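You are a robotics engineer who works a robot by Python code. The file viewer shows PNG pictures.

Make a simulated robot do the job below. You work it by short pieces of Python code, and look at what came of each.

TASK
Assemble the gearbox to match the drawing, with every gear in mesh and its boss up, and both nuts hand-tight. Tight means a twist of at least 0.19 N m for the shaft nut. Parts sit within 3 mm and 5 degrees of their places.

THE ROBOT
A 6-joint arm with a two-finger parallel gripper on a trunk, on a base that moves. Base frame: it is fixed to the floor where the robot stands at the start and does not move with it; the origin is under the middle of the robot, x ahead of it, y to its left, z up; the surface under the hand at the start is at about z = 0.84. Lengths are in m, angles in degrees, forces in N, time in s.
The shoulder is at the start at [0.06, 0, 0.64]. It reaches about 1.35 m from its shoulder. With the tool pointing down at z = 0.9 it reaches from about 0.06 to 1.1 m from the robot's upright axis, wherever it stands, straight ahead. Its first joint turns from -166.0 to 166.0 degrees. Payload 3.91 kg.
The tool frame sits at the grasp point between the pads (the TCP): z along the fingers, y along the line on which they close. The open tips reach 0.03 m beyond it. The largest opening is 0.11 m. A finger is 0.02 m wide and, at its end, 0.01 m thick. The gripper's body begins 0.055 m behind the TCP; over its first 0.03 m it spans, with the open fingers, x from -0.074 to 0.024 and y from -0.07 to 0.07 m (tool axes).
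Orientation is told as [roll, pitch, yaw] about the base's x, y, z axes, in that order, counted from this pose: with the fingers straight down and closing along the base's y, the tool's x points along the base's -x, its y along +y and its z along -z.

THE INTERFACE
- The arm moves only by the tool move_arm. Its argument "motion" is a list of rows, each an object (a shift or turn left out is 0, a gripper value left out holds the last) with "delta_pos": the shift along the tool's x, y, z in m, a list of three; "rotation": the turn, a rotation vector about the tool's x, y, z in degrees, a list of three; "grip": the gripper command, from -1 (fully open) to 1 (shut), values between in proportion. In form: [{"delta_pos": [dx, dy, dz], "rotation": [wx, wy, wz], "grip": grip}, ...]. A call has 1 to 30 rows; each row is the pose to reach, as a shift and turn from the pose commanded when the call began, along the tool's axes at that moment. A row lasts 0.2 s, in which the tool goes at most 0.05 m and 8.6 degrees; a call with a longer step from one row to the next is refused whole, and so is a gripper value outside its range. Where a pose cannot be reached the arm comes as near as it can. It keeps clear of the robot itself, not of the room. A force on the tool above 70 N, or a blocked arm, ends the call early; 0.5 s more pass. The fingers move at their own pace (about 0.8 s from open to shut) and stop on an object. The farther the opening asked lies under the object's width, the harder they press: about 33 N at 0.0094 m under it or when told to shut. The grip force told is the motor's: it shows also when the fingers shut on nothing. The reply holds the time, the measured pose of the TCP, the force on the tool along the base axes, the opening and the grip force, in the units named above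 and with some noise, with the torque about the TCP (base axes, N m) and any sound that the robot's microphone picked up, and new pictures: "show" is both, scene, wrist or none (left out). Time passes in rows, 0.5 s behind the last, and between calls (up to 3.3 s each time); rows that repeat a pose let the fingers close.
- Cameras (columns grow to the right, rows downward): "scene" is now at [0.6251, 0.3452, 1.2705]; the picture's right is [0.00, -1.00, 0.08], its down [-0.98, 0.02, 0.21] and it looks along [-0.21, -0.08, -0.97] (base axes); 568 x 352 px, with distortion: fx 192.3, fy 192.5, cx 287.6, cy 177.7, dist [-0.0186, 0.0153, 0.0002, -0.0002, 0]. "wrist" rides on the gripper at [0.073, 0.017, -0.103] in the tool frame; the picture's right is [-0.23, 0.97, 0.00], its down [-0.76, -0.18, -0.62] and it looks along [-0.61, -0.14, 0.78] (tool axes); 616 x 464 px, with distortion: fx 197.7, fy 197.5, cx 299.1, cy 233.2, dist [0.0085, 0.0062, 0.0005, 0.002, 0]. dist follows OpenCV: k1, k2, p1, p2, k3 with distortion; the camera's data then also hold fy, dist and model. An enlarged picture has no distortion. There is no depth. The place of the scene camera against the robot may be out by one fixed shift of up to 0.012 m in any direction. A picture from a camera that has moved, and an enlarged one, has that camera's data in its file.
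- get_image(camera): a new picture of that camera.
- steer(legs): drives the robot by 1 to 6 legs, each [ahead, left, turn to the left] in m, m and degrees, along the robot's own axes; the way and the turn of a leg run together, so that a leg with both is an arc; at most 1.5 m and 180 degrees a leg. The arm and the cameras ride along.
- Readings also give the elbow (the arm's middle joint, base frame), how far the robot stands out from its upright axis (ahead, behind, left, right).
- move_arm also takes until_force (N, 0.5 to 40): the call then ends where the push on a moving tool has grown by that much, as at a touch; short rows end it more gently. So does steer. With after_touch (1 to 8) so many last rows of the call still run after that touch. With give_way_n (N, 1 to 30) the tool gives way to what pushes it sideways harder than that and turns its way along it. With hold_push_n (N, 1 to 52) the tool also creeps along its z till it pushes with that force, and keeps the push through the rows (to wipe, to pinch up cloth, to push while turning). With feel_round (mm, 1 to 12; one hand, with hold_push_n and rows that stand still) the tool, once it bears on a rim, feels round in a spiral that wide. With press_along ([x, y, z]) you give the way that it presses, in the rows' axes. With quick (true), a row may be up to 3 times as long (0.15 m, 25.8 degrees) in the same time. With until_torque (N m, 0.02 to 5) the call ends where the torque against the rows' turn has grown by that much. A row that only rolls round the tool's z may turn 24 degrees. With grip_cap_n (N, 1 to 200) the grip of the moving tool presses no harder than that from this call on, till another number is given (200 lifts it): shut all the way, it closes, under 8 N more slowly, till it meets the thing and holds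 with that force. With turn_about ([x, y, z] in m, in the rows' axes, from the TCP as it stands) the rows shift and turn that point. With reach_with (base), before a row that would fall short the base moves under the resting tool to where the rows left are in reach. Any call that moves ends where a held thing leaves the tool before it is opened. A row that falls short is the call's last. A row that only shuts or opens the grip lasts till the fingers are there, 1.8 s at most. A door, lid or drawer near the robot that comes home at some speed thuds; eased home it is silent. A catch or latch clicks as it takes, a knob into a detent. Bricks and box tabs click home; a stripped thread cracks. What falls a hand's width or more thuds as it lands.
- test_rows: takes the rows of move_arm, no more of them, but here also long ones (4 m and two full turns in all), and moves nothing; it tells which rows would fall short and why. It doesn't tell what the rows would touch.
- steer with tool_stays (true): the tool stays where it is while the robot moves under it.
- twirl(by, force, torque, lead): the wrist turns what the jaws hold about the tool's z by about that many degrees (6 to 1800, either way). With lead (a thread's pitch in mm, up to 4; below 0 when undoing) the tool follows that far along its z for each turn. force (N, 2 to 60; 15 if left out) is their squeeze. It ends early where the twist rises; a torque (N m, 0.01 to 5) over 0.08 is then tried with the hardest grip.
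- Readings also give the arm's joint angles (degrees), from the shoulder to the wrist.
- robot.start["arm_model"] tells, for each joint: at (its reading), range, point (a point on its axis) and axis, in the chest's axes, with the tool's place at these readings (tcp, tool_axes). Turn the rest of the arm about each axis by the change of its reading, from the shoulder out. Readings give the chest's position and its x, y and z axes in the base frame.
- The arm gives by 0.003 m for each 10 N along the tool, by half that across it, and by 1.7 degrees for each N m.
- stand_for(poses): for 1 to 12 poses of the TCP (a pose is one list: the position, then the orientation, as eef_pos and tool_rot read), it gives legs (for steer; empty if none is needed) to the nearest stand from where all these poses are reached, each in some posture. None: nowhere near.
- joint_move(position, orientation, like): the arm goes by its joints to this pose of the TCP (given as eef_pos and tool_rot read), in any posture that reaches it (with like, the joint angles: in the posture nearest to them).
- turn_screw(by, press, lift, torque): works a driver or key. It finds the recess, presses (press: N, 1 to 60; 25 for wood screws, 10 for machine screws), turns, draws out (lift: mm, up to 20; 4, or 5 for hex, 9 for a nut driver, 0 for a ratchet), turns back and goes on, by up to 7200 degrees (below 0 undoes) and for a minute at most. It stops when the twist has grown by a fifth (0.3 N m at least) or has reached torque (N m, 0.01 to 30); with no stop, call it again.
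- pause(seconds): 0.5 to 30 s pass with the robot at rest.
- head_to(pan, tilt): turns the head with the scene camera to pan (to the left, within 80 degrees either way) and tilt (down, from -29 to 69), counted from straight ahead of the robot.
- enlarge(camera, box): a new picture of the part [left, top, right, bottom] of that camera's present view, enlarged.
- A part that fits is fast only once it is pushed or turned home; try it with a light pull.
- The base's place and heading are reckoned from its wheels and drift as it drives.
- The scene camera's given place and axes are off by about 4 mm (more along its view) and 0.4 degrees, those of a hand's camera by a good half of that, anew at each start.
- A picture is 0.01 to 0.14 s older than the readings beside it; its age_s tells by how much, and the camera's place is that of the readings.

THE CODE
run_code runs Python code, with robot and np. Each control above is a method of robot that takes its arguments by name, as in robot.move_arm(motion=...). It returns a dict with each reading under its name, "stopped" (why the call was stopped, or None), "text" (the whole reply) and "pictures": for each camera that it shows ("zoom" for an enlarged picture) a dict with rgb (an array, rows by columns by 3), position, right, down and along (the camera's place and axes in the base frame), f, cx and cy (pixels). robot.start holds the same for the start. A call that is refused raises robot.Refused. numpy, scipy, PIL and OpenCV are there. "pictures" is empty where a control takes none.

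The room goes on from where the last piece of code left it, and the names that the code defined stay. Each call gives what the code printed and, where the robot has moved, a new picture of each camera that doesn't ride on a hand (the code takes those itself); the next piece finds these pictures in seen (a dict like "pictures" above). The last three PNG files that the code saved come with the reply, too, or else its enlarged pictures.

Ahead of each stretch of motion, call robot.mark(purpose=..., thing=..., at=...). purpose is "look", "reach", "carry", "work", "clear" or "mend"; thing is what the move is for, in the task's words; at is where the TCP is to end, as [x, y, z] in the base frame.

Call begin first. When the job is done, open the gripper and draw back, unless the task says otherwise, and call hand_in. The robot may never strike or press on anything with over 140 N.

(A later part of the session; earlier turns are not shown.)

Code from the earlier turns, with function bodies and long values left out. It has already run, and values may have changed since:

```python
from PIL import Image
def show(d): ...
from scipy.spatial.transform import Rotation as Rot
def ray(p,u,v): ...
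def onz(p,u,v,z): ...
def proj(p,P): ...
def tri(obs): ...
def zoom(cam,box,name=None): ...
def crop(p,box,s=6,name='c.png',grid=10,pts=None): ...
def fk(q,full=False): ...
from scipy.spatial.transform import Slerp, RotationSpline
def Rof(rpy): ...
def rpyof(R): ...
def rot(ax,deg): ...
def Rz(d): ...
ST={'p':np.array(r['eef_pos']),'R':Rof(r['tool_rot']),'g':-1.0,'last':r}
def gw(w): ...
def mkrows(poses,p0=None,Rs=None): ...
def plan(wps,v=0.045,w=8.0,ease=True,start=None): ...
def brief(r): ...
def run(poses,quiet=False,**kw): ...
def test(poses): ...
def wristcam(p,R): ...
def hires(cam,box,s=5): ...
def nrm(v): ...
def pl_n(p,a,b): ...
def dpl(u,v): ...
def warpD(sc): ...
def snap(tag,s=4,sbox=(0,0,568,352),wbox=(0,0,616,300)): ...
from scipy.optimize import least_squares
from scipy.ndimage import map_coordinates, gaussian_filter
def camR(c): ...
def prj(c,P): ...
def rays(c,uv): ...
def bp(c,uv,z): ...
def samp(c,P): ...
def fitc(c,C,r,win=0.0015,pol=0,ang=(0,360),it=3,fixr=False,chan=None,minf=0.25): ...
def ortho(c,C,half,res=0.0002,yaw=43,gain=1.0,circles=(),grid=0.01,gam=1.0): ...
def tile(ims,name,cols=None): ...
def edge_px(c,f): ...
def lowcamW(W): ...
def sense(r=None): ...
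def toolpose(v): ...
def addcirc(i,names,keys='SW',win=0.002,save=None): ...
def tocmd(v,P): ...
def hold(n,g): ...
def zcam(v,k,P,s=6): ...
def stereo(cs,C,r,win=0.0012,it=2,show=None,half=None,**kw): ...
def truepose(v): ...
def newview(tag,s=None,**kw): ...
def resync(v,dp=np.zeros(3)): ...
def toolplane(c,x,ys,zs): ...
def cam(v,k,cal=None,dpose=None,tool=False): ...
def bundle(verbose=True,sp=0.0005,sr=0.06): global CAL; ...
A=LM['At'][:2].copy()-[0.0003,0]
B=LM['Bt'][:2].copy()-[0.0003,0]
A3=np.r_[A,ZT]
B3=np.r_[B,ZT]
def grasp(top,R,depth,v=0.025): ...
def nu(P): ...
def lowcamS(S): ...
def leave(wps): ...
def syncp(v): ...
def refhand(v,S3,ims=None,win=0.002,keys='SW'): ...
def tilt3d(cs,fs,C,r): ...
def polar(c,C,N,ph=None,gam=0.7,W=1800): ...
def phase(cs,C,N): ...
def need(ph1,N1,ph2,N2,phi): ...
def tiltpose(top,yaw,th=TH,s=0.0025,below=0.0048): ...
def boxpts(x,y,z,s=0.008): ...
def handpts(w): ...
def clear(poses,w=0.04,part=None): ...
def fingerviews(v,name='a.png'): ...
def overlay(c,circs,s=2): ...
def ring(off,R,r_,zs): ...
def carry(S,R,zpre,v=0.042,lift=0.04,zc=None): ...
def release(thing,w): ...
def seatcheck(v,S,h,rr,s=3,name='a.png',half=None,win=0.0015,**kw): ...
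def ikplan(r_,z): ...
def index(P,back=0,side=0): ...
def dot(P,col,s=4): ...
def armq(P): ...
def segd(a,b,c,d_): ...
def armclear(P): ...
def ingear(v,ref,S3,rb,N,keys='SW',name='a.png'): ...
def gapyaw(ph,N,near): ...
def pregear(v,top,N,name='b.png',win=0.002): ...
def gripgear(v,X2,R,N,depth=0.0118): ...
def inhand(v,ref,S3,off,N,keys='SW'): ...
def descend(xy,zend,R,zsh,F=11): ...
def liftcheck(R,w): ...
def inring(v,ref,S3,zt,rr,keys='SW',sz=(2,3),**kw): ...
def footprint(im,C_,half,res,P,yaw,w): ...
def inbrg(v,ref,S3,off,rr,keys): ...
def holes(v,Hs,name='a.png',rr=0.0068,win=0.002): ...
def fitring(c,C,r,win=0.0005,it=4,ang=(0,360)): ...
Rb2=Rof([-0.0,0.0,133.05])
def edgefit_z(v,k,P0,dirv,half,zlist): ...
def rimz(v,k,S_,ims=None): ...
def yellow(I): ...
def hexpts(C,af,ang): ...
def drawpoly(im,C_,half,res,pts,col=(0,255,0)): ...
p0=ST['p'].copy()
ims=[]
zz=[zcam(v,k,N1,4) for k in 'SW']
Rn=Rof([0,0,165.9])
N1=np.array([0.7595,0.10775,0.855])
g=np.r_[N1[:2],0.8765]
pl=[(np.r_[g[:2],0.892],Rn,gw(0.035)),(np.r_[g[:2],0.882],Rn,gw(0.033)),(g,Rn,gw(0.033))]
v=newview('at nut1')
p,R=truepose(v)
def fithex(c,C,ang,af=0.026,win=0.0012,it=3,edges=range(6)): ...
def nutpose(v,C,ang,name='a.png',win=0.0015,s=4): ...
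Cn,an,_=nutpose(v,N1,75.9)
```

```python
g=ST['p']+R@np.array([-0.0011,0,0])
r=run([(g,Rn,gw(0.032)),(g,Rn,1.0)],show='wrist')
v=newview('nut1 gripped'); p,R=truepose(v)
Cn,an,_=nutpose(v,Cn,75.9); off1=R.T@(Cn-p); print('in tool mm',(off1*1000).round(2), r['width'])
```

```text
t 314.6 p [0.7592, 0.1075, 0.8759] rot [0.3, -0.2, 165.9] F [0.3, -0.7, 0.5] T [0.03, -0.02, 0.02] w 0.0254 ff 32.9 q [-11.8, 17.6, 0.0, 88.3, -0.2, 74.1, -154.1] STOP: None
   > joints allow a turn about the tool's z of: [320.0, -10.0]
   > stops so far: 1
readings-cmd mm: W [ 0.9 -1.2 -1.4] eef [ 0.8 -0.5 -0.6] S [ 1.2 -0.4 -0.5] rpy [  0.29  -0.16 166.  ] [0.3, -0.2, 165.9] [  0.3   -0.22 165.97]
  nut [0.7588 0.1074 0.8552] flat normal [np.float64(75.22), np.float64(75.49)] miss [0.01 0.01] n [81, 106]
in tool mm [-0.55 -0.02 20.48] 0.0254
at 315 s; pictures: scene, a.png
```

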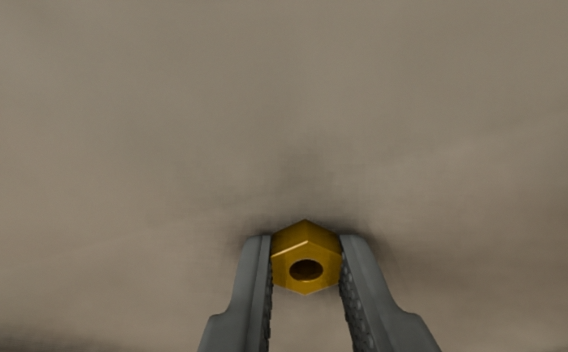

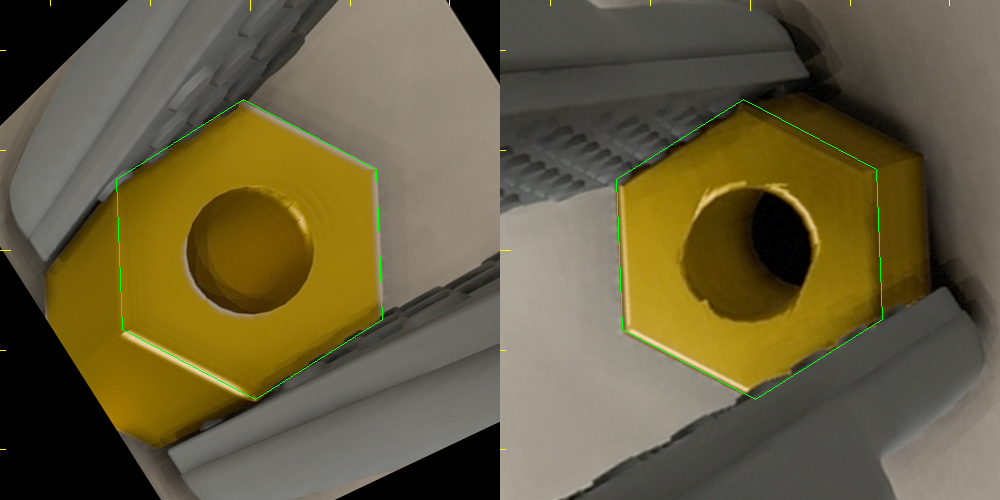

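```python
robot.mark(purpose='carry',thing='nut',at=[float(B[0]),float(B[1]),1.086])
RnB=Rof([0,0,165.0])
p0=ST['p'].copy()
pl=plan([(p0+[0,0,0.03],Rn,None),(np.array([0.72,0.099,1.02]),Rn,None),(np.array([0.56,0.065,1.125]),RnB,None),(np.r_[B,1.117],RnB,None),(np.r_[B,1.096],RnB,None)],v=0.042)
print(len(pl)); clear(pl,0.026,part=ring([0,0,0.0325],Rn,0.015,[0])); test(pl)
r=run(pl,show='wrist')
v=newview('nut1 pre'); p,R=truepose(v); print(p,rpyof(R))
Cn,an,ims=nutpose(v,p+R@off1,75); print('in tool mm',(R.T@(Cn-p)*1000).round(2))
for k in 'SW':
    c=zcam(v,k,B3,4); ims.append(ortho(c,B3,0.025,0.0001,gam=.7,circles=[(B3,0.00472)]))
for k in 'SW':
    c=zcam(v,k,A3,4); ims.append(ortho(c,A3,0.025,0.0001,gam=.7,circles=[(A3,0.00472)]))
tile(ims,'a.png',2)
```

```text
14
{'fing': (0.0127, 'B', 13, 0.8679), 'body': (0.097, 'B', 13, 0.9529), 'cam': (0.1308, 'B', 13, 0.9829), 'head': (0.0622, 'A', 13, 0.9178), 'part': (0.0112, 'B', 13, 0.8654)}
14 every row is in reach
t 318.0 p [0.4323, 0.0366, 1.096] rot [0.2, 0.0, 165.0] F [0.2, -0.4, -0.4] T [0.0, -0.02, -0.01] w 0.0253 ff 33.3 q [-11.3, -15.5, 0.0, 102.1, -0.2, 93.3, -153.6] STOP: None
   > joints allow a turn about the tool's z of: [320.0, -10.0]
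   > stops so far: 1
readings-cmd mm: W [ 0.4 -1.7 -0.6] eef [ 0.1 -0.4  0. ] S [ 0.7 -0.7 -0.7] rpy [  0.21  -0.1  165.07] [0.2, 0.0, 165.0] [  0.19  -0.   165.  ]
[0.4326 0.0361 1.0956] [  0.198   -0.0341 165.0236]
  nut [0.432  0.036  1.0749] flat normal [np.float64(75.15), np.float64(74.51)] miss [0.15 0.15] n [97, 92]
in tool mm [-0.58  0.14 20.71]
at 318 s; pictures: scene, a.png
```

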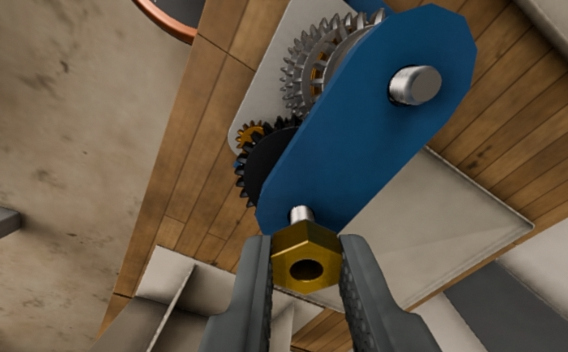

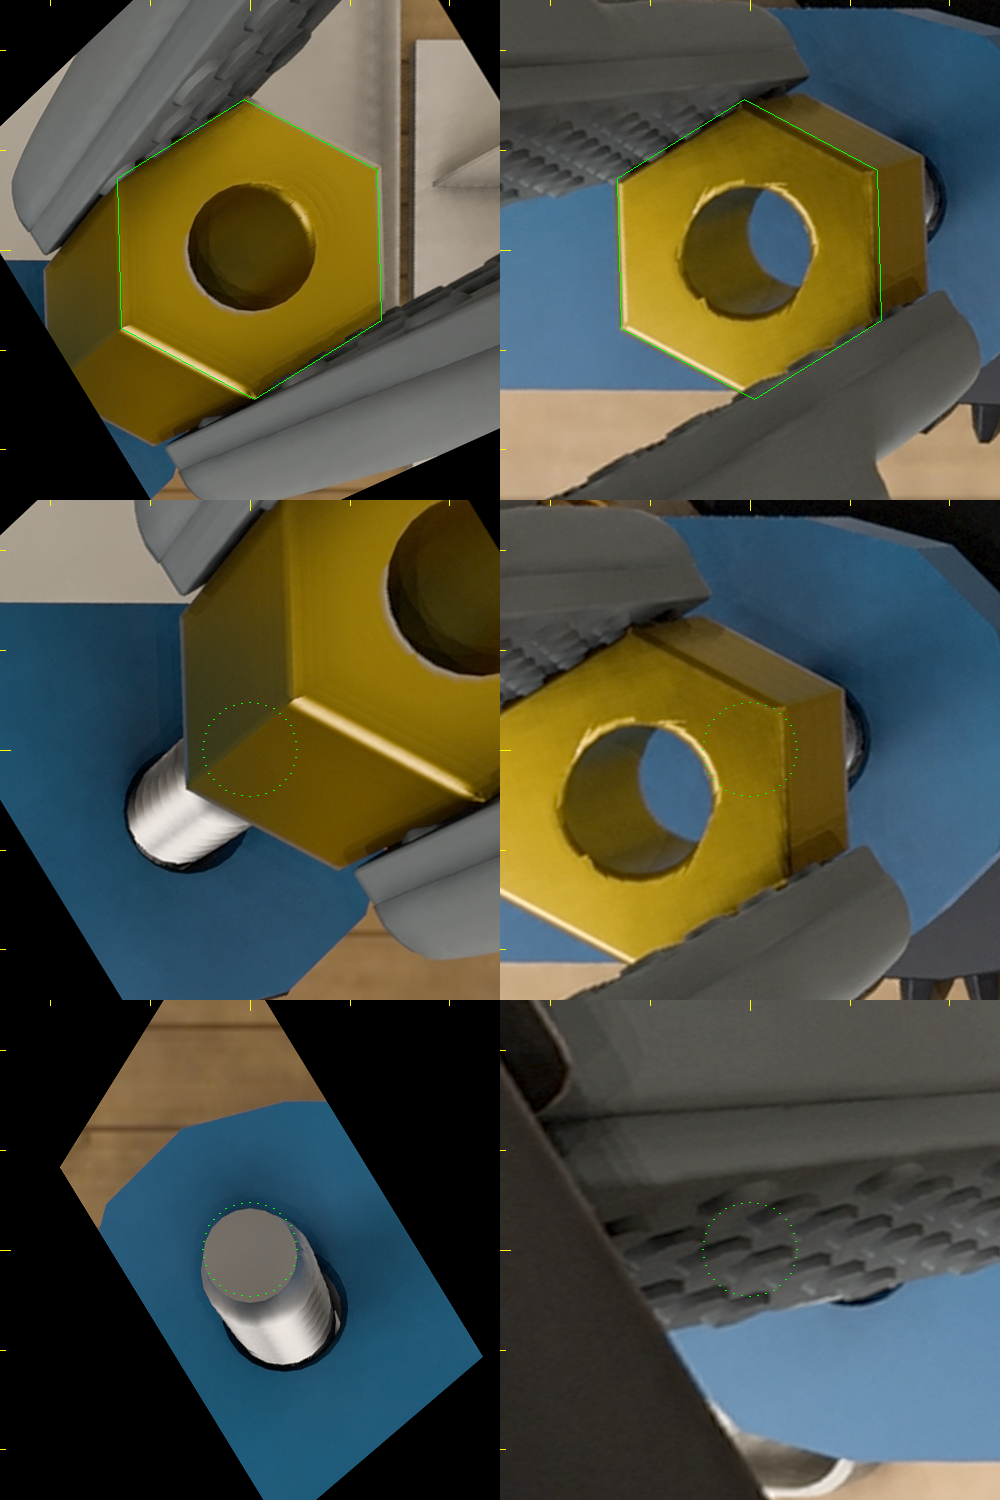

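```python
ims=[]
cA=zcam(v,'S',A3,5); fA=fitc(cA,A3,0.00472,0.0015,fixr=True,it=4); fA2=fitc(cA,fA['C'],0.00472,0.0005,it=3); print('A tip',((fA['C']-A3)*1000).round(2),fA['n'],fA2['r'])
for k,S_,ang in (('S',B,(150,290)),('W',B,(-40,50)),('S',A,(180,330))):
    c=zcam(v,k,np.r_[S_,1.043],6); P=np.r_[S_,1.043]+fA['C']-A3
    a0=-46.9
    f=fitc(c,P,0.00733,0.0008,fixr=True,it=3,chan=(-1,0,1),pol=1,ang=(ang[0]+a0,ang[1]+a0)); print(k,((f['C']-np.r_[S_,1.043])*1000).round(2),f['n'])
    ims.append(ortho(c,f['C'],0.012,0.012/200,gam=.6,circles=[(f['C'],0.00733)]))
tile(ims,'a.png')
# nut centre from its hole
zz=[zcam(v,k,Cn,5) for k in 'SW']; Xh,f=stereo(zz,Cn,0.0065,0.001,it=3); print((R.T@(Xh-p)*1000).round(2))
```

```text
A tip [-0.41 -0.39  0.  ] 187 0.004681127875972684
S [ 0.12 -0.94  0.  ] 240
W [-0.7  -0.35  0.  ] 191
S [ 0.11 -0.59  0.  ] 231
  C [0.4319 0.036  1.0751] miss mm [0.21 0.21] r [np.float64(6.34), np.float64(6.76)] n [226, 169]
[-0.63  0.23 20.47]
at 318 s; pictures: a.png
```

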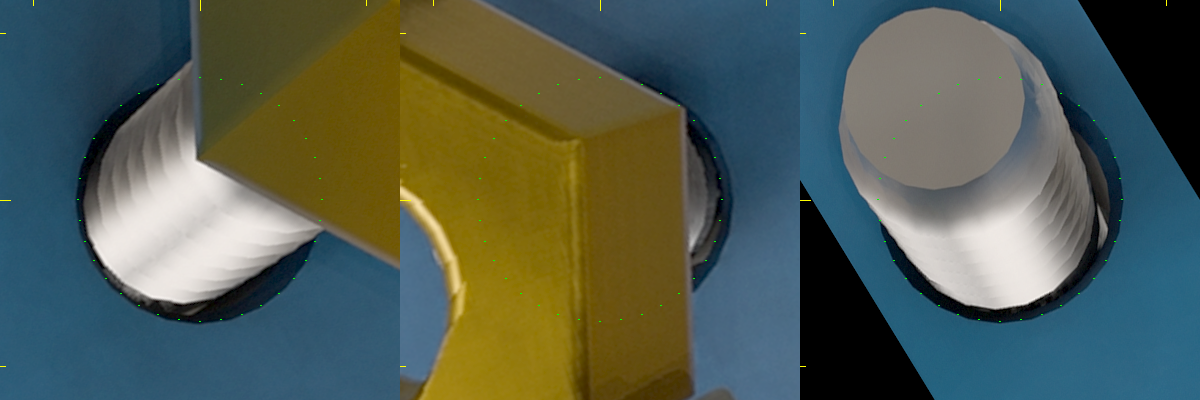

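```python
xy=ST['p'][:2]+np.array([-0.0003,0.0004]); z0=ST['p'][2]
r=run([(np.r_[xy,z0-d],RnB,1.0) for d in (0.005,0.008,0.0095,0.011,0.0125,0.014)],until_force=4,show='wrist')
v=newview('nut1 on'); p,R=truepose(v); print(p,rpyof(R))
Cn,an,ims=nutpose(v,p+R@off1,75); print('in tool mm',(R.T@(Cn-p)*1000).round(2))
cA=zcam(v,'S',A3,5); fA=fitc(cA,A3,0.00472,0.002,fixr=True,it=4); print('A tip',((fA['C']-A3)*1000).round(2),fA['n'])
for k in 'SW': ims.append(Image.fromarray(zcam(v,k,B3,4)['rgb']))
tile(ims,'a.png',2)
```

```text
t 319.6 p [0.4326, 0.037, 1.0826] rot [0.2, -0.1, 165.0] F [-0.4, -0.1, -0.2] T [-0.06, -0.03, 0.02] w 0.0254 ff 33.3 q [-11.4, -15.7, 0.0, 103.7, -0.2, 92.0, -153.5] STOP: None
   > joints allow a turn about the tool's z of: [320.0, -10.0]
   > stops so far: 1
readings-cmd mm: W [ 1.2 -1.5 -1.2] eef [ 0.7 -0.4  0.6] S [ 1.  -0.6 -0.3] rpy [  0.21  -0.04 165.08] [0.2, -0.1, 165.0] [  0.22  -0.07 165.  ]
[0.4328 0.0366 1.0817] [  0.2119  -0.0682 165.0262]
  nut [0.4323 0.0366 1.0607] flat normal [np.float64(75.45), np.float64(74.91)] miss [0.02 0.02] n [128, 86]
in tool mm [-0.55  0.07 20.99]
A tip [-0.01 -0.47  0.  ] 180
at 320 s; pictures: scene, a.png
```

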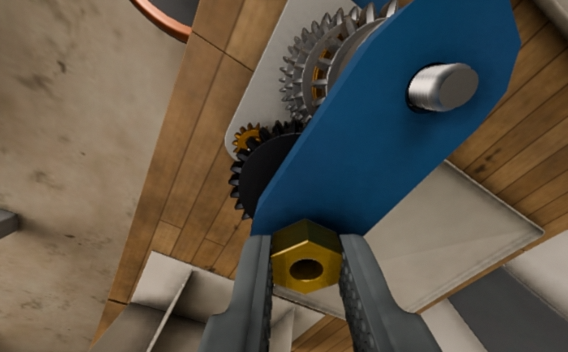

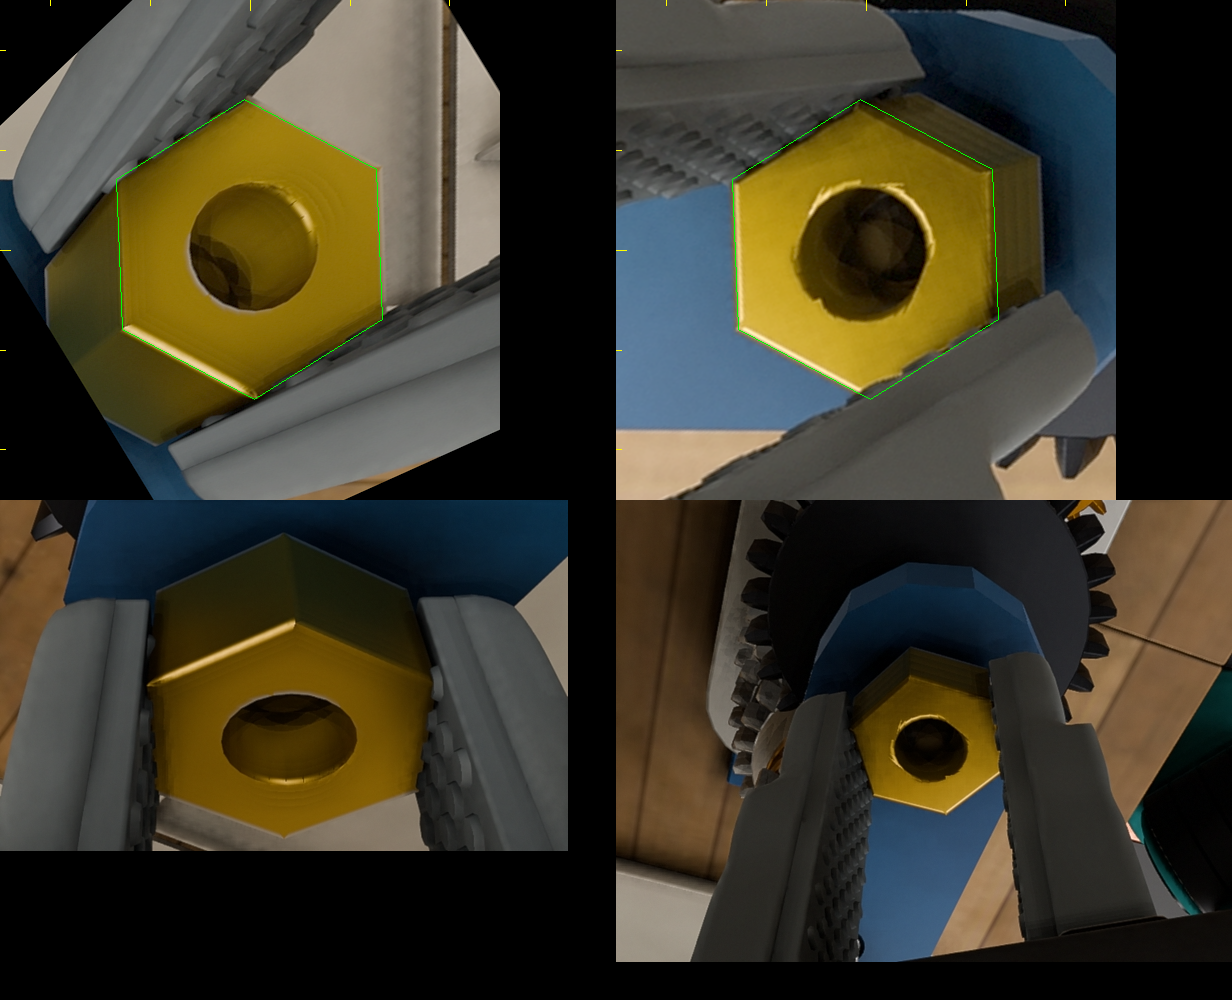

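```python
xy=ST['p'][:2].copy(); z0=ST['p'][2]
r=run([(np.r_[xy,z0-d],RnB,1.0) for d in (0.001,0.002,0.003,0.004,0.005,0.006,0.007)],until_force=3,show='wrist')
print(r['text'])
v=newview('nut1 on'); p,R=truepose(v); print(p,rpyof(R))
Cn,an,ims=nutpose(v,p+R@off1,75); print('in tool mm',(R.T@(Cn-p)*1000).round(2))
cA=zcam(v,'S',A3,5); fA=fitc(cA,A3,0.00472,0.002,fixr=True,it=4); print('A tip',((fA['C']-A3)*1000).round(2),fA['n'])
for k in 'SW': ims.append(Image.fromarray(zcam(v,k,B3,4)['rgb']))
tile(ims,'a.png',2)
```

```text
t 320.6 p [0.4325, 0.037, 1.0826] rot [0.1, -0.1, 165.0] F [1.6, 3.0, 0.0] T [-0.01, 0.02, 0.0] w 0.0253 ff 33.0 q [-11.3, -15.7, 0.0, 103.7, -0.1, 91.9, -153.6] STOP: stopped in row 3: the force on the tool changed by as much as was asked; the commanded pose now lies on the row's line, as far along as the tool got
   > joints allow a turn about the tool's z of: [320.0, -10.0]
   > stops so far: 1
   > stopped in row 3: the force on the tool changed by as much as was asked; the commanded pose now lies on the row's line, as far along as the tool got
clock: 320.6
eef_pos: [0.4325, 0.037, 1.0826]
tool_rot: [0.1, -0.1, 165.0]
wrist_force: [1.6, 3.0, 0.0]
torque: [-0.01, 0.02, 0.0]
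width: 0.0253
finger_force: 33.0
joint angles: [-11.3, -15.7, 0.0, 103.7, -0.1, 91.9, -153.6]
elbow: [-0.1028, -0.0713, 1.2232]
joints allow a turn about the tool's z of: [320.0, -10.0]
robot x, y, heading: [-0.0472, -0.0472, -0.1]
stands out: [0.577, 0.305, 0.305, 0.305]
chest position: [0.0106, -0.046, 0.6389]
chest axes: [[1.0, -0.0001, -0.0018], [0.0001, 1.0, -0.0003], [0.0018, 0.0003, 1.0]]
head pan, tilt: [0.1, 27.1]
stops so far: 1
stopped in row 3: the force on the tool changed by as much as was asked; the commanded pose now lies on the row's line, as far along as the tool got
readings-cmd mm: W [ 0.5 -1.1 -1.8] eef [0. 0. 0.] S [ 0.3 -0.2 -0.9] rpy [  0.18  -0.02 165.08] [0.1, -0.1, 165.0] [  0.19  -0.05 165.  ]
[0.4328 0.0366 1.0817] [  0.1564  -0.0564 165.0297]
  nut [0.4322 0.0366 1.0607] flat normal [np.float64(75.43), np.float64(74.9)] miss [0.03 0.03] n [126, 81]
in tool mm [-0.55  0.04 20.99]
A tip [-0.07 -0.42  0.  ] 180
at 321 s; pictures: scene, a.png
```

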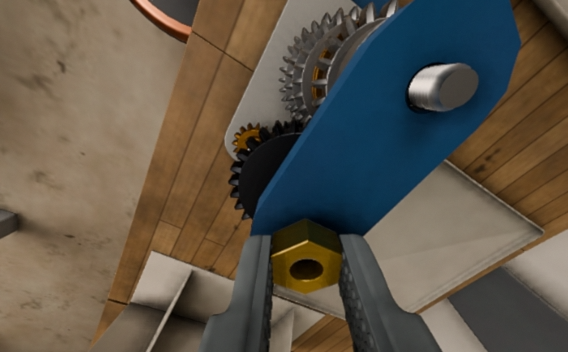

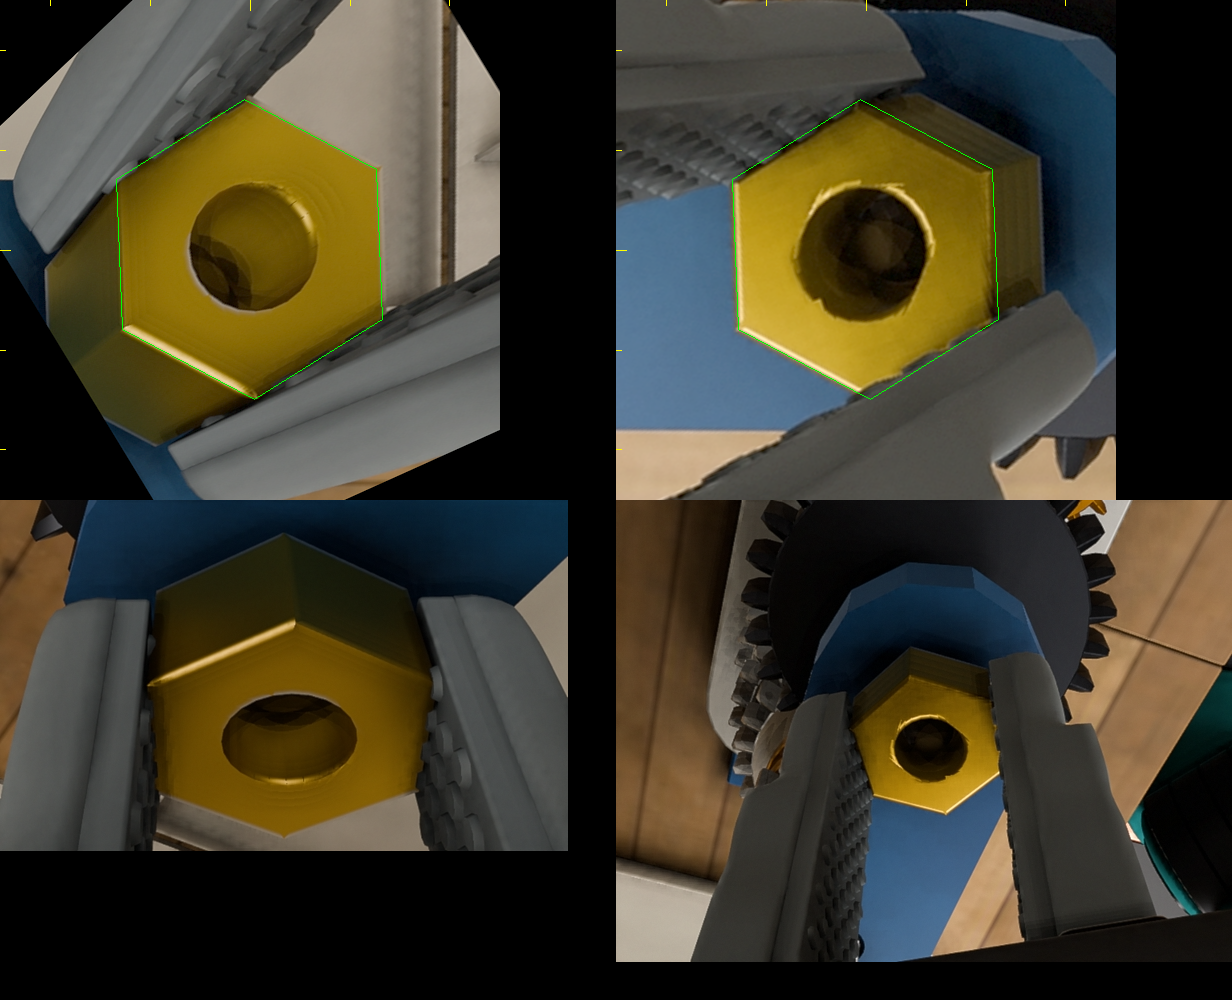

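```python
robot.mark(purpose='work',thing='nut',at=[float(B[0]),float(B[1]),1.077])
r=robot.twirl(by=720,lead=1.5,torque=0.26)
print(r['text']); ST['last']=r; ST['p']=np.array(r['eef_pos']); ST['R']=Rof(r['tool_rot']); ST['g']=gw(r['width'])
v=newview('nut1 tw1'); p,R=truepose(v); print(p,rpyof(R))
ims=[]
P=np.r_[B,1.058]
for k in 'SW': ims.append(ortho(zcam(v,k,P,4),P,0.025,0.0001,gam=.7))
tile(ims,'a.png',2)
```

```text
clock: 359.2
eef_pos: [0.4328, 0.0377, 1.0788]
tool_rot: [0.3, -0.1, -14.7]
wrist_force: [-0.8, 0.2, -0.7]
mean force: [0.07, -0.16, -0.19]
torque: [0.0, -0.03, 0.0]
width: 0.0395
finger_force: 0.2
joint angles: [-11.3, -15.8, 0.0, 104.3, 0.1, 91.3, 26.1]
elbow: [-0.1046, -0.0709, 1.2205]
robot x, y, heading: [-0.0472, -0.0472, -0.1]
stands out: [0.598, 0.305, 0.305, 0.305]
chest position: [0.0105, -0.0462, 0.6389]
chest axes: [[1.0, -0.0002, -0.0017], [0.0002, 1.0, -0.0001], [0.0017, 0.0001, 1.0]]
head pan, tilt: [0.1, 27.1]
stops so far: 1
fingers rolled: 720.0
strokes: 5
readings-cmd mm: W [-0.6 -0.9 -2.1] eef [0. 0. 0.] S [-0.5 -0.1 -1.1] rpy [  0.21  -0.06 -14.61] [0.3, -0.1, -14.7] [  0.24  -0.13 -14.69]
[0.4324 0.0373 1.0777] [  0.2495  -0.0974 -14.6668]
at 359 s; pictures: scene, a.png
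```

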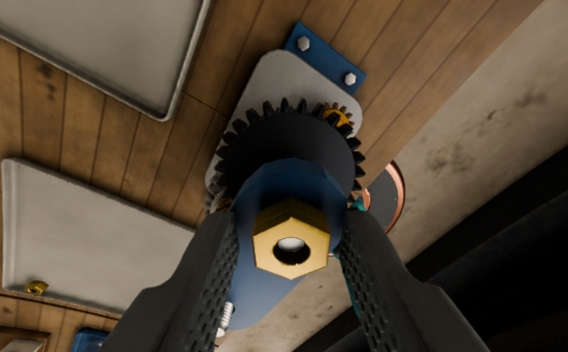

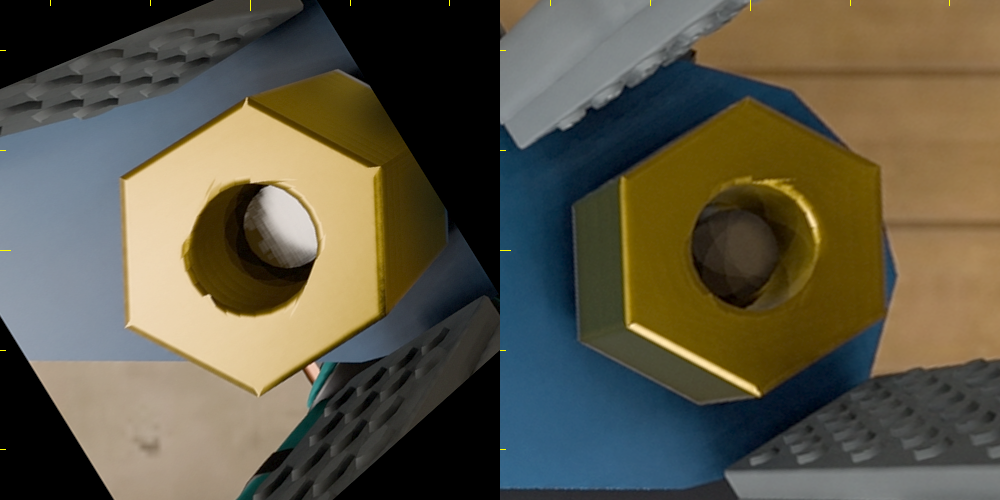

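```python
Cn,an,ims=nutpose(v,np.r_[B+[0.0002,0.0001],1.058],75.3,name=None); print('in tool mm',(R.T@(Cn-p)*1000).round(2))
assert Cn[2]<1.0592
r=robot.twirl(by=1080,lead=1.5,torque=0.26)
print(r['text']); ST['last']=r; ST['p']=np.array(r['eef_pos']); ST['R']=Rof(r['tool_rot']); ST['g']=gw(r['width'])
v=newview('nut1 tw2'); p,R=truepose(v); print(p,rpyof(R))
ims=[]
P=np.r_[B,1.055]
for k in 'SW': ims.append(ortho(zcam(v,k,P,3.5),P,0.025,0.0001,gam=.7))
tile(ims,'a.png',2)
```

```text
nut [0.4324 0.0372 1.0585] flat normal [np.float64(75.25), np.float64(75.23)] miss [0.07 0.07] n [95, 133]
in tool mm [ 0.03 -0.25 19.2 ]
clock: 418.4
eef_pos: [0.433, 0.0378, 1.0732]
tool_rot: [0.3, -0.2, -143.3]
wrist_force: [-0.7, 0.6, 0.0]
mean force: [-0.07, -0.51, 0.16]
torque: [0.01, 0.02, 0.01]
width: 0.0403
finger_force: 0.1
joint angles: [-11.7, -15.8, 0.0, 104.7, -0.4, 91.1, 155.0]
elbow: [-0.1042, -0.0735, 1.2234]
robot x, y, heading: [-0.0472, -0.0472, -0.1]
stands out: [0.577, 0.305, 0.305, 0.305]
chest position: [0.0105, -0.0461, 0.6389]
chest axes: [[1.0, -0.0002, -0.0016], [0.0002, 1.0, -0.0001], [0.0016, 0.0001, 1.0]]
head pan, tilt: [0.1, 27.1]
stops so far: 1
fingers rolled: 900.0
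strokes: 8
readings-cmd mm: W [-1.3 -0.7  0.3] eef [0. 0. 0.] S [-0.6 -0.2  0.3] rpy [   0.38   -0.28 -143.37] [0.3, -0.2, -143.3] [   0.38   -0.31 -143.28]
[0.4324 0.0375 1.0734] [   0.3516   -0.2616 -143.3163]
at 418 s; pictures: scene, a.png
```

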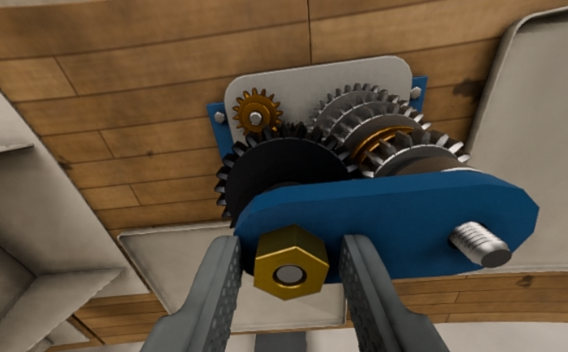

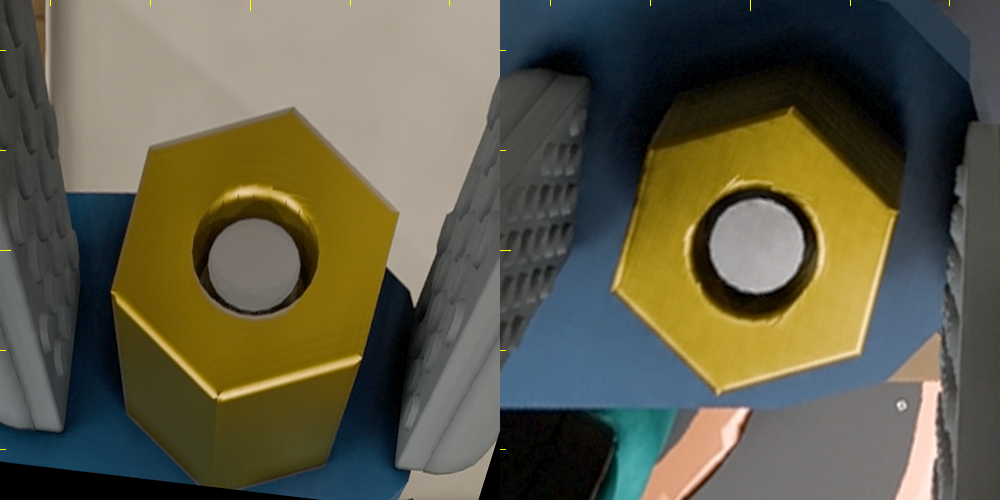

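```python
print({k:x for k,x in r.items() if k not in ('text','pictures')})
Cn,an,ims=nutpose(v,np.r_[B+[0.0003,-0.0004],1.055],57.5,name=None); print('in tool mm',(R.T@(Cn-p)*1000).round(2))
zz=[zcam(v,k,B3,6) for k in 'SW']; Xt_,f=stereo(zz,B3+[0.0003,-0.0004,0],0.00472,0.0008,it=3,show=ims,half=0.025,fixr=True)
print('nut top - tip mm',(Cn[2]-Xt_[2])*1000)
for k in 'SW': ims.append(Image.fromarray((255*(zcam(v,k,np.r_[B,1.046],3.5)['rgb']/255.)**.7).astype(np.uint8)))
tile(ims,'a.png',2)
```

```text
{'stopped': None, 'clock': 418.4, 'eef_pos': [0.433, 0.0378, 1.0732], 'tool_rot': [0.3, -0.2, -143.3], 'wrist_force': [-0.7, 0.6, 0.0], 'mean force': [-0.07, -0.51, 0.16], 'torque': [0.01, 0.02, 0.01], 'width': 0.0403, 'finger_force': 0.1, 'joint angles': [-11.7, -15.8, 0.0, 104.7, -0.4, 91.1, 155.0], 'elbow': [-0.1042, -0.0735, 1.2234], 'robot x, y, heading': [-0.0472, -0.0472, -0.1], 'stands out': [0.577, 0.305, 0.305, 0.305], 'chest position': [0.0105, -0.0461, 0.6389], 'chest axes': [[1.0, -0.0002, -0.0016], [0.0002, 1.0, -0.0001], [0.0016, 0.0001, 1.0]], 'head pan, tilt': [0.1, 27.1], 'stops so far': 1, 'fingers rolled': 900.0, 'strokes': 8}
  nut [0.4326 0.0366 1.0548] flat normal [np.float64(58.28), np.float64(58.45)] miss [0.07 0.07] n [96, 97]
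in tool mm [-0.27  0.74 18.63]
  C [0.4324 0.0365 1.054 ] miss mm [0.01 0.01] r [4.72, 4.72] n [206, 240]
nut top - tip mm 0.7612198272037851
at 418 s; pictures: a.png
```

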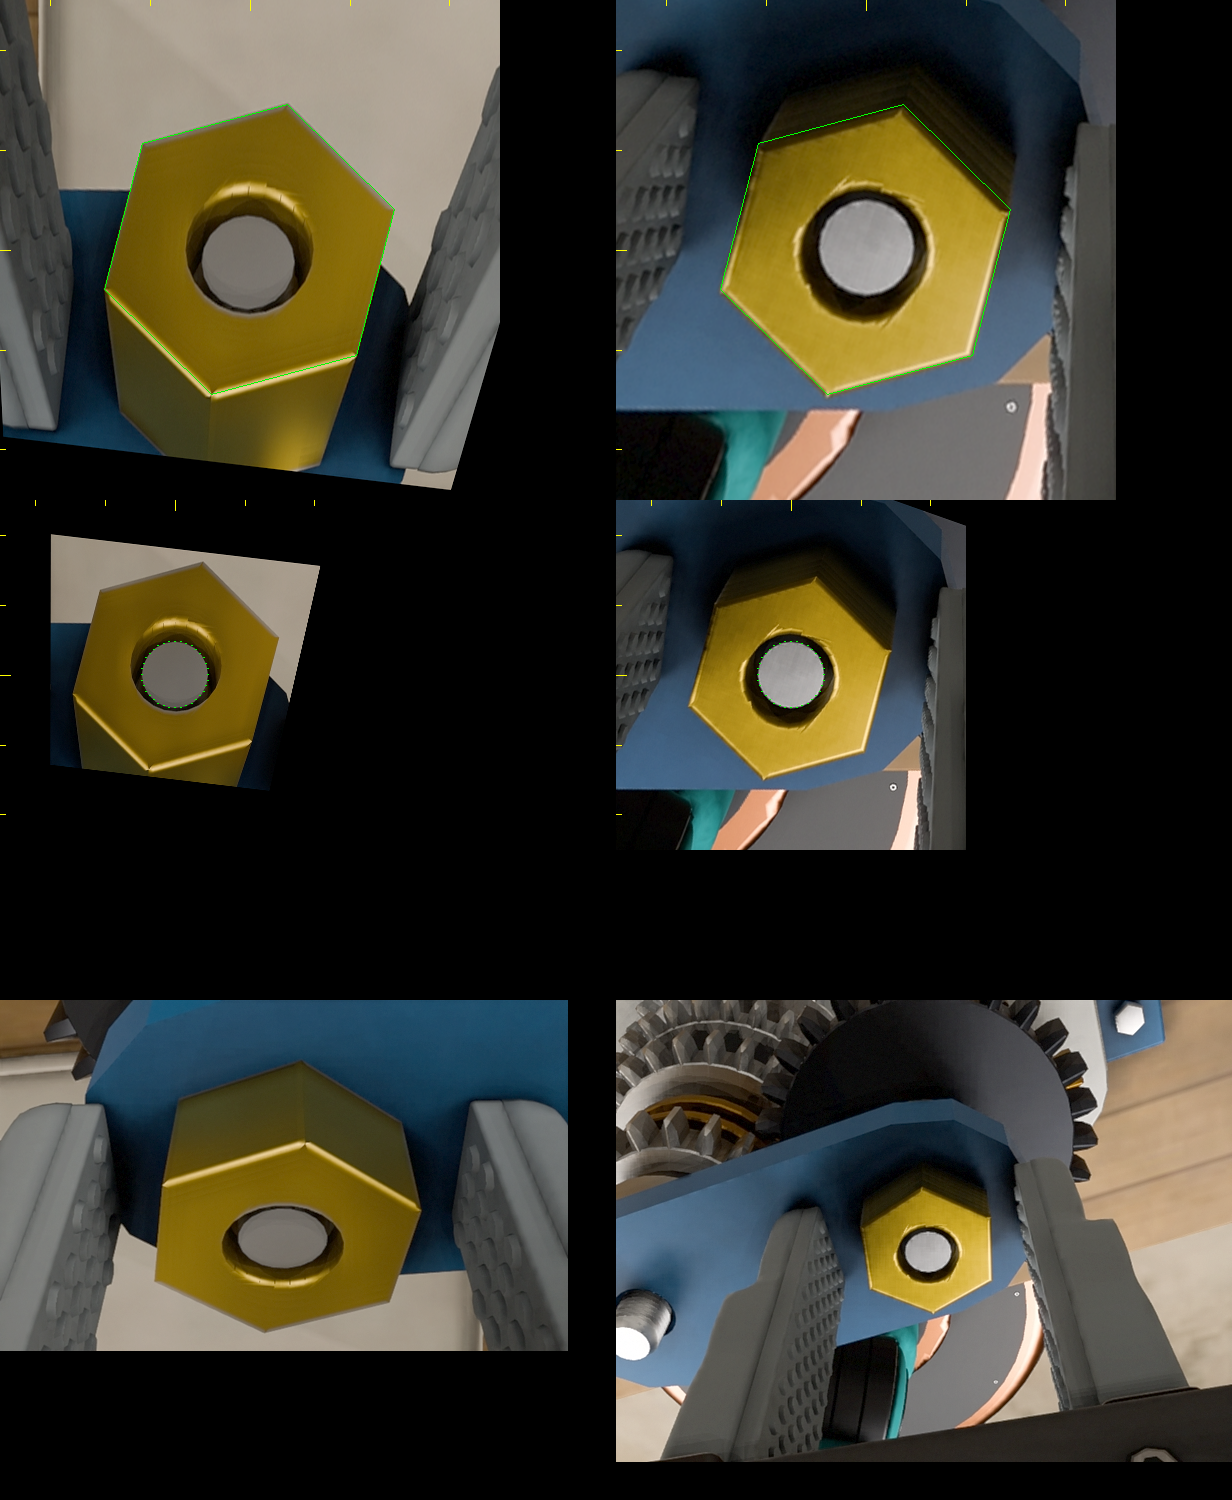

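```python
yaw=58.35+120-90-180   # closing line along a flat normal
Rt=Rof([0,0,yaw]); print(yaw)
tp=ST['p']+np.r_[(Cn+Xt_)[:2]/2-p[:2],0.0025]
R0_=ST['R']; sl=Slerp([0,1],Rot.from_matrix(np.array([R0_,Rt])))
Rz_=lambda a:R0_@Rot.from_rotvec([0,0,np.radians(a)]).as_matrix()
da=-(yaw-rpyof(R)[2]); print(da)
pl=[(tp,R0_,gw(0.038))]+[(tp,Rz_(da*k/3),gw(0.036)) for k in (1,2,3)]
test(pl)
```

```text
-91.65
-51.666291598807305
4 every row is in reach
at 418 s; pictures: scene
```

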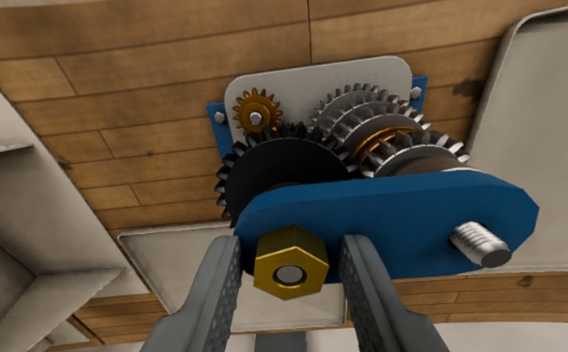

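```python
r=run(pl+[(pl[-1][0],pl[-1][1],1.0)],show='wrist')
v=newview('nut1 regrip'); p,R=truepose(v); print(p,rpyof(R))
Cn,an,ims=nutpose(v,Cn,58.35); print('in tool mm',(R.T@(Cn-p)*1000).round(2))
def tq(n=8):
    T=[];F=[]
    for i in range(n):
        x=robot.get_image(camera='wrist')
        if 'torque' not in x: return None
        T.append(x['torque']);F.append(x['wrist_force'])
    return np.mean(T,0).round(3),np.std(T,0).round(3),np.mean(F,0).round(2),x.get('clock')
print(tq())
```

```text
t 420.1 p [0.4318, 0.037, 1.0758] rot [0.0, -0.3, -91.6] F [2.6, -0.5, -0.6] T [-0.06, 0.14, -0.09] w 0.0249 ff 33.1 q [-11.5, -15.8, 0.0, 104.4, -0.3, 91.3, 103.1] STOP: None
   > joints allow a turn about the tool's z of: [70.0, -270.0]
   > stops so far: 1
readings-cmd mm: W [-0.9  0.7 -0.4] eef [-1.3  0.1  0.1] S [-0.6  0.1 -0. ] rpy [  0.06  -0.33 -91.5 ] [0.0, -0.3, -91.6] [  0.06  -0.38 -91.56]
[0.4322 0.0372 1.0756] [  0.0419  -0.3383 -91.5539]
  nut [0.432  0.0372 1.0547] flat normal [np.float64(58.19), np.float64(59.18)] miss [0.08 0.08] n [115, 109]
in tool mm [ 0.17 -0.18 20.94]
None
at 420 s; pictures: scene, a.png
```

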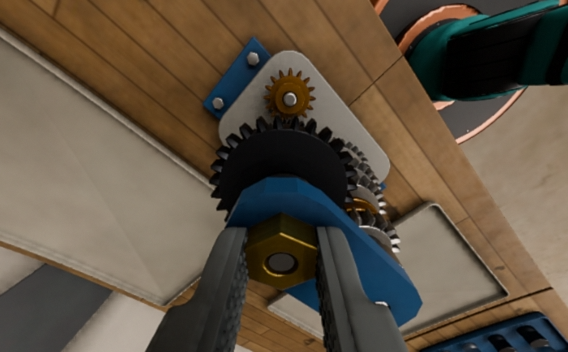

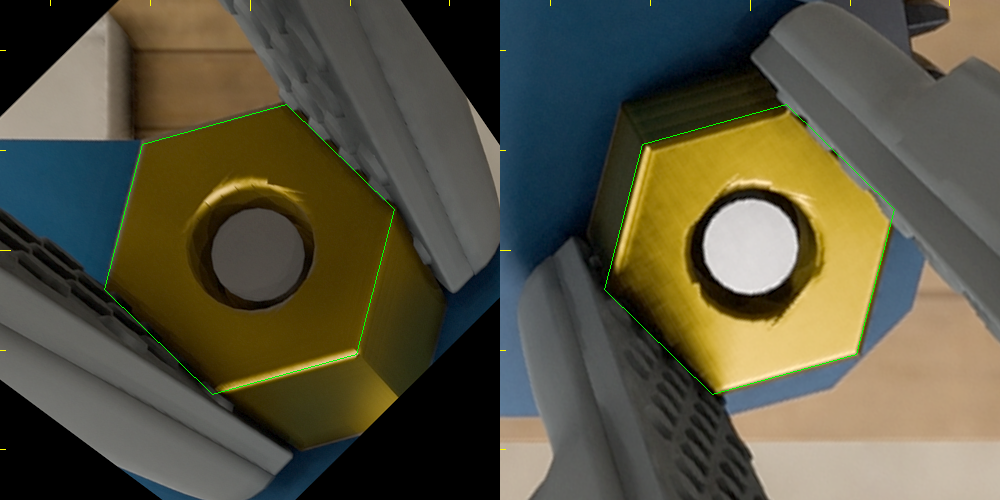

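```python
def tighten(angs,T):
    R0_=ST['R'];p0=ST['p'].copy()
    r=run([(p0,R0_@Rot.from_rotvec([0,0,np.radians(a)]).as_matrix(),1.0) for a in angs],until_torque=T,show='wrist')
    return r
r=tighten(np.r_[np.arange(1,7)*0.5,3+np.arange(1,25)*1.0],0.30)
print(r['text'])
```

```text
t 421.1 p [0.4319, 0.0371, 1.0758] rot [0.0, -0.4, -91.9] F [-2.2, -0.9, 1.3] T [-0.15, 0.08, 0.07] w 0.0248 ff 32.7 q [-11.5, -15.8, 0.0, 104.4, -0.3, 91.4, 103.3] STOP: stopped in row 3: the torque grew by the amount asked; the commanded pose is now the measured one
   > joints allow a turn about the tool's z of: [60.0, -270.0]
   > stops so far: 1
   > stopped in row 3: the torque grew by the amount asked; the commanded pose is now the measured one
clock: 421.1
eef_pos: [0.4319, 0.0371, 1.0758]
tool_rot: [0.0, -0.4, -91.9]
wrist_force: [-2.2, -0.9, 1.3]
torque: [-0.15, 0.08, 0.07]
width: 0.0248
finger_force: 32.7
joint angles: [-11.5, -15.8, 0.0, 104.4, -0.3, 91.4, 103.3]
elbow: [-0.1042, -0.0735, 1.2234]
joints allow a turn about the tool's z of: [60.0, -270.0]
robot x, y, heading: [-0.0472, -0.0472, -0.1]
stands out: [0.54, 0.305, 0.305, 0.305]
chest position: [0.0105, -0.0462, 0.6389]
chest axes: [[1.0, -0.0003, -0.0016], [0.0003, 1.0, -0.0001], [0.0016, 0.0001, 1.0]]
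head pan, tilt: [0.1, 27.1]
stops so far: 1
stopped in row 3: the torque grew by the amount asked; the commanded pose is now the measured one
at 421 s; pictures: scene
```

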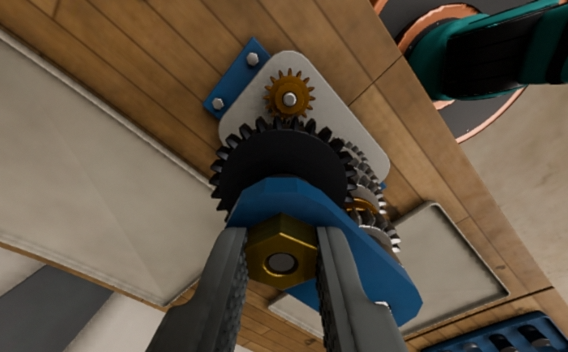

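```python
R0_=ST['R'];p0=ST['p'].copy()
Rr=lambda a:R0_@Rot.from_rotvec([0,0,np.radians(a)]).as_matrix()
r=run([(p0,Rr(0.3),1.0),(p0,Rr(0.6),1.0)],show='wrist')
v=newview('nut1 tight'); p,R=truepose(v)
Cn,an,ims=nutpose(v,Cn,58.35)
```

```text
t 421.8 p [0.4319, 0.0371, 1.0758] rot [-0.1, -0.4, -91.9] F [-1.3, -1.7, -0.3] T [-0.27, 0.07, 0.19] w 0.0249 ff 32.9 q [-11.5, -15.7, 0.0, 104.4, -0.3, 91.4, 103.4] STOP: None
   > joints allow a turn about the tool's z of: [60.0, -270.0]
   > stops so far: 1
readings-cmd mm: W [ 0.7 -0.6 -0.6] eef [0. 0. 0.] S [ 0.7 -0.1 -0.2] rpy [ -0.06  -0.4  -91.81] [-0.1, -0.4, -91.9] [ -0.02  -0.4  -91.82]
  nut [0.4322 0.0369 1.0546] flat normal [np.float64(58.11), np.float64(59.29)] miss [0.1 0.1] n [113, 111]
at 422 s; pictures: scene, a.png
```

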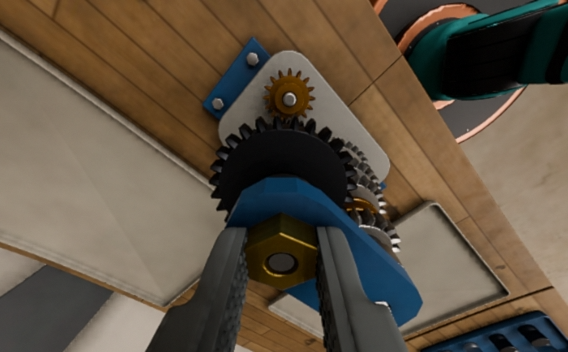

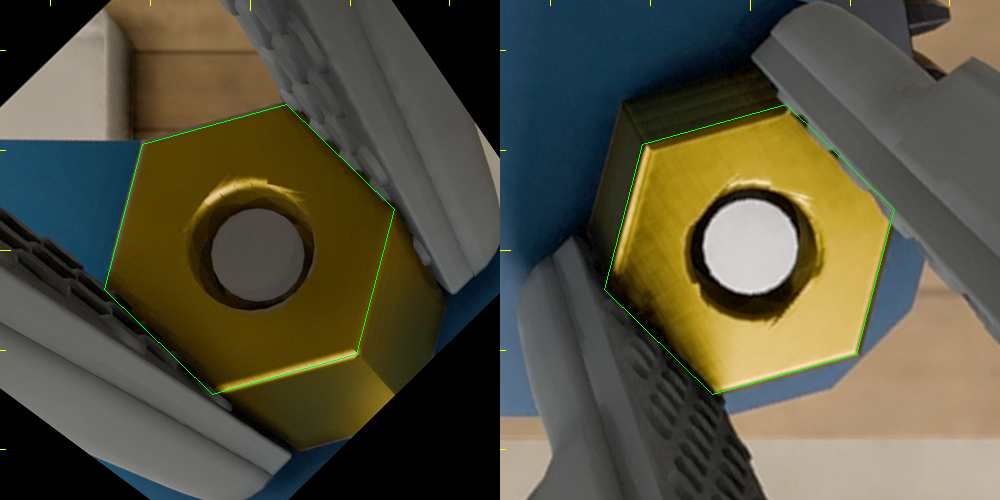

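```python
r=run([(p0,Rr(1.15),1.0)],show='wrist')
v=newview('nut1 tight'); p,R=truepose(v)
Cn,an,ims=nutpose(v,Cn,58.35)
```

```text
t 422.3 p [0.4319, 0.0371, 1.0758] rot [-0.2, -0.4, -92.1] F [-0.6, -1.5, 0.7] T [0.03, -0.03, 0.43] w 0.0249 ff 33.0 q [-11.5, -15.7, 0.0, 104.4, -0.3, 91.4, 103.6] STOP: None
   > joints allow a turn about the tool's z of: [60.0, -270.0]
   > stops so far: 1
readings-cmd mm: W [ 0.7 -1.  -1.2] eef [0. 0. 0.] S [ 0.8 -0.1 -0.3] rpy [ -0.05  -0.46 -92.  ] [-0.2, -0.4, -92.1] [ -0.06  -0.42 -92.  ]
  nut [0.4322 0.0367 1.0544] flat normal [np.float64(57.88), np.float64(59.4)] miss [0.11 0.11] n [105, 108]
at 422 s; pictures: scene, a.png
```

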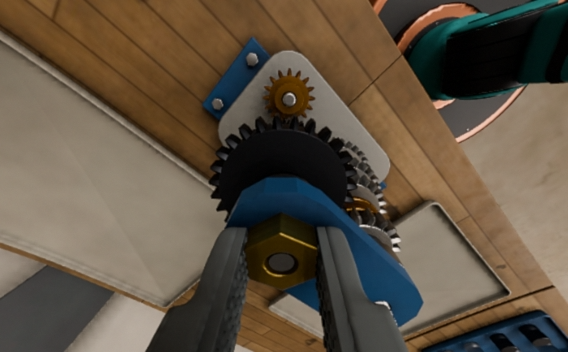

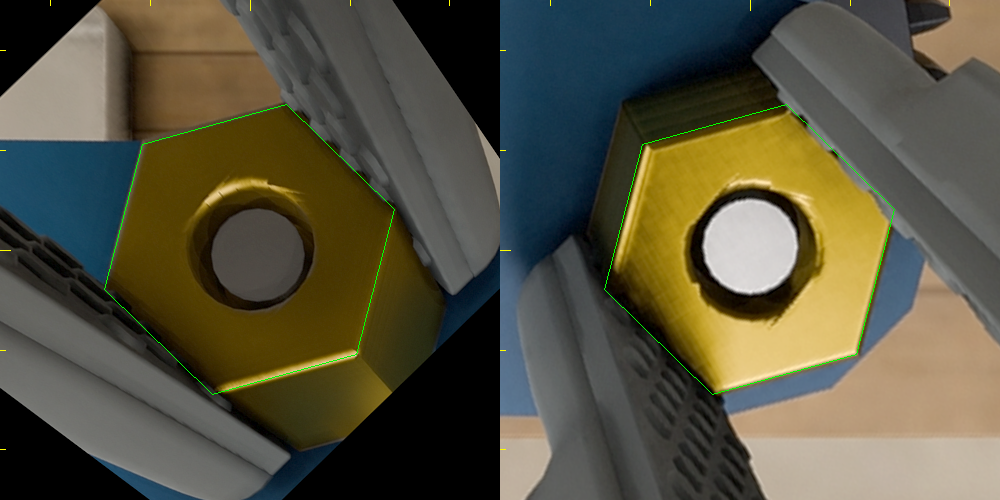

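```python
v=release('nut',0.036); p,R=truepose(v)
Cn,an,ims=nutpose(v,Cn,58.35,name=None)
N2=np.array([0.249,0.616,0.855])
ims=[]
for k in 'SW':
    c=cam(v,k); q=prj(c,N2); print(k,q,(N2-c['position'])@c['along'])
    if (N2-c['position'])@c['along']>0.05: ims.append(ortho(zcam(v,k,N2,6),N2,0.06,0.0002,gam=.7))
ims.append(Image.fromarray(v['W']['rgb']))
tile(ims,'a.png')
```

```text
t 422.8 p [0.432, 0.0373, 1.0758] rot [-0.1, -0.4, -93.0] F [-0.2, -0.6, -0.3] T [-0.02, 0.0, -0.04] w 0.0362 ff 0.1 q [-11.5, -15.7, 0.0, 104.4, -0.3, 91.5, 104.5] STOP: None
   > mean force: [-0.42, -0.57, -0.18]
   > joints allow a turn about the tool's z of: [60.0, -270.0]
   > stops so far: 1
readings-cmd mm: W [ 1.5 -0.9  0.3] eef [0.1 0.2 0. ] S [ 0.8  0.2 -0.2] rpy [ -0.08  -0.44 -92.91] [-0.1, -0.4, -93.0] [ -0.11  -0.43 -92.97]
  nut [0.4326 0.0367 1.055 ] flat normal [np.float64(59.41), np.float64(58.25)] miss [0.02 0.02] n [117, 105]
S [369.5953 347.6094] 0.5057204709727336
W [5040.8033 7916.3405] -0.01394746851028435
at 423 s; pictures: scene, a.png
```

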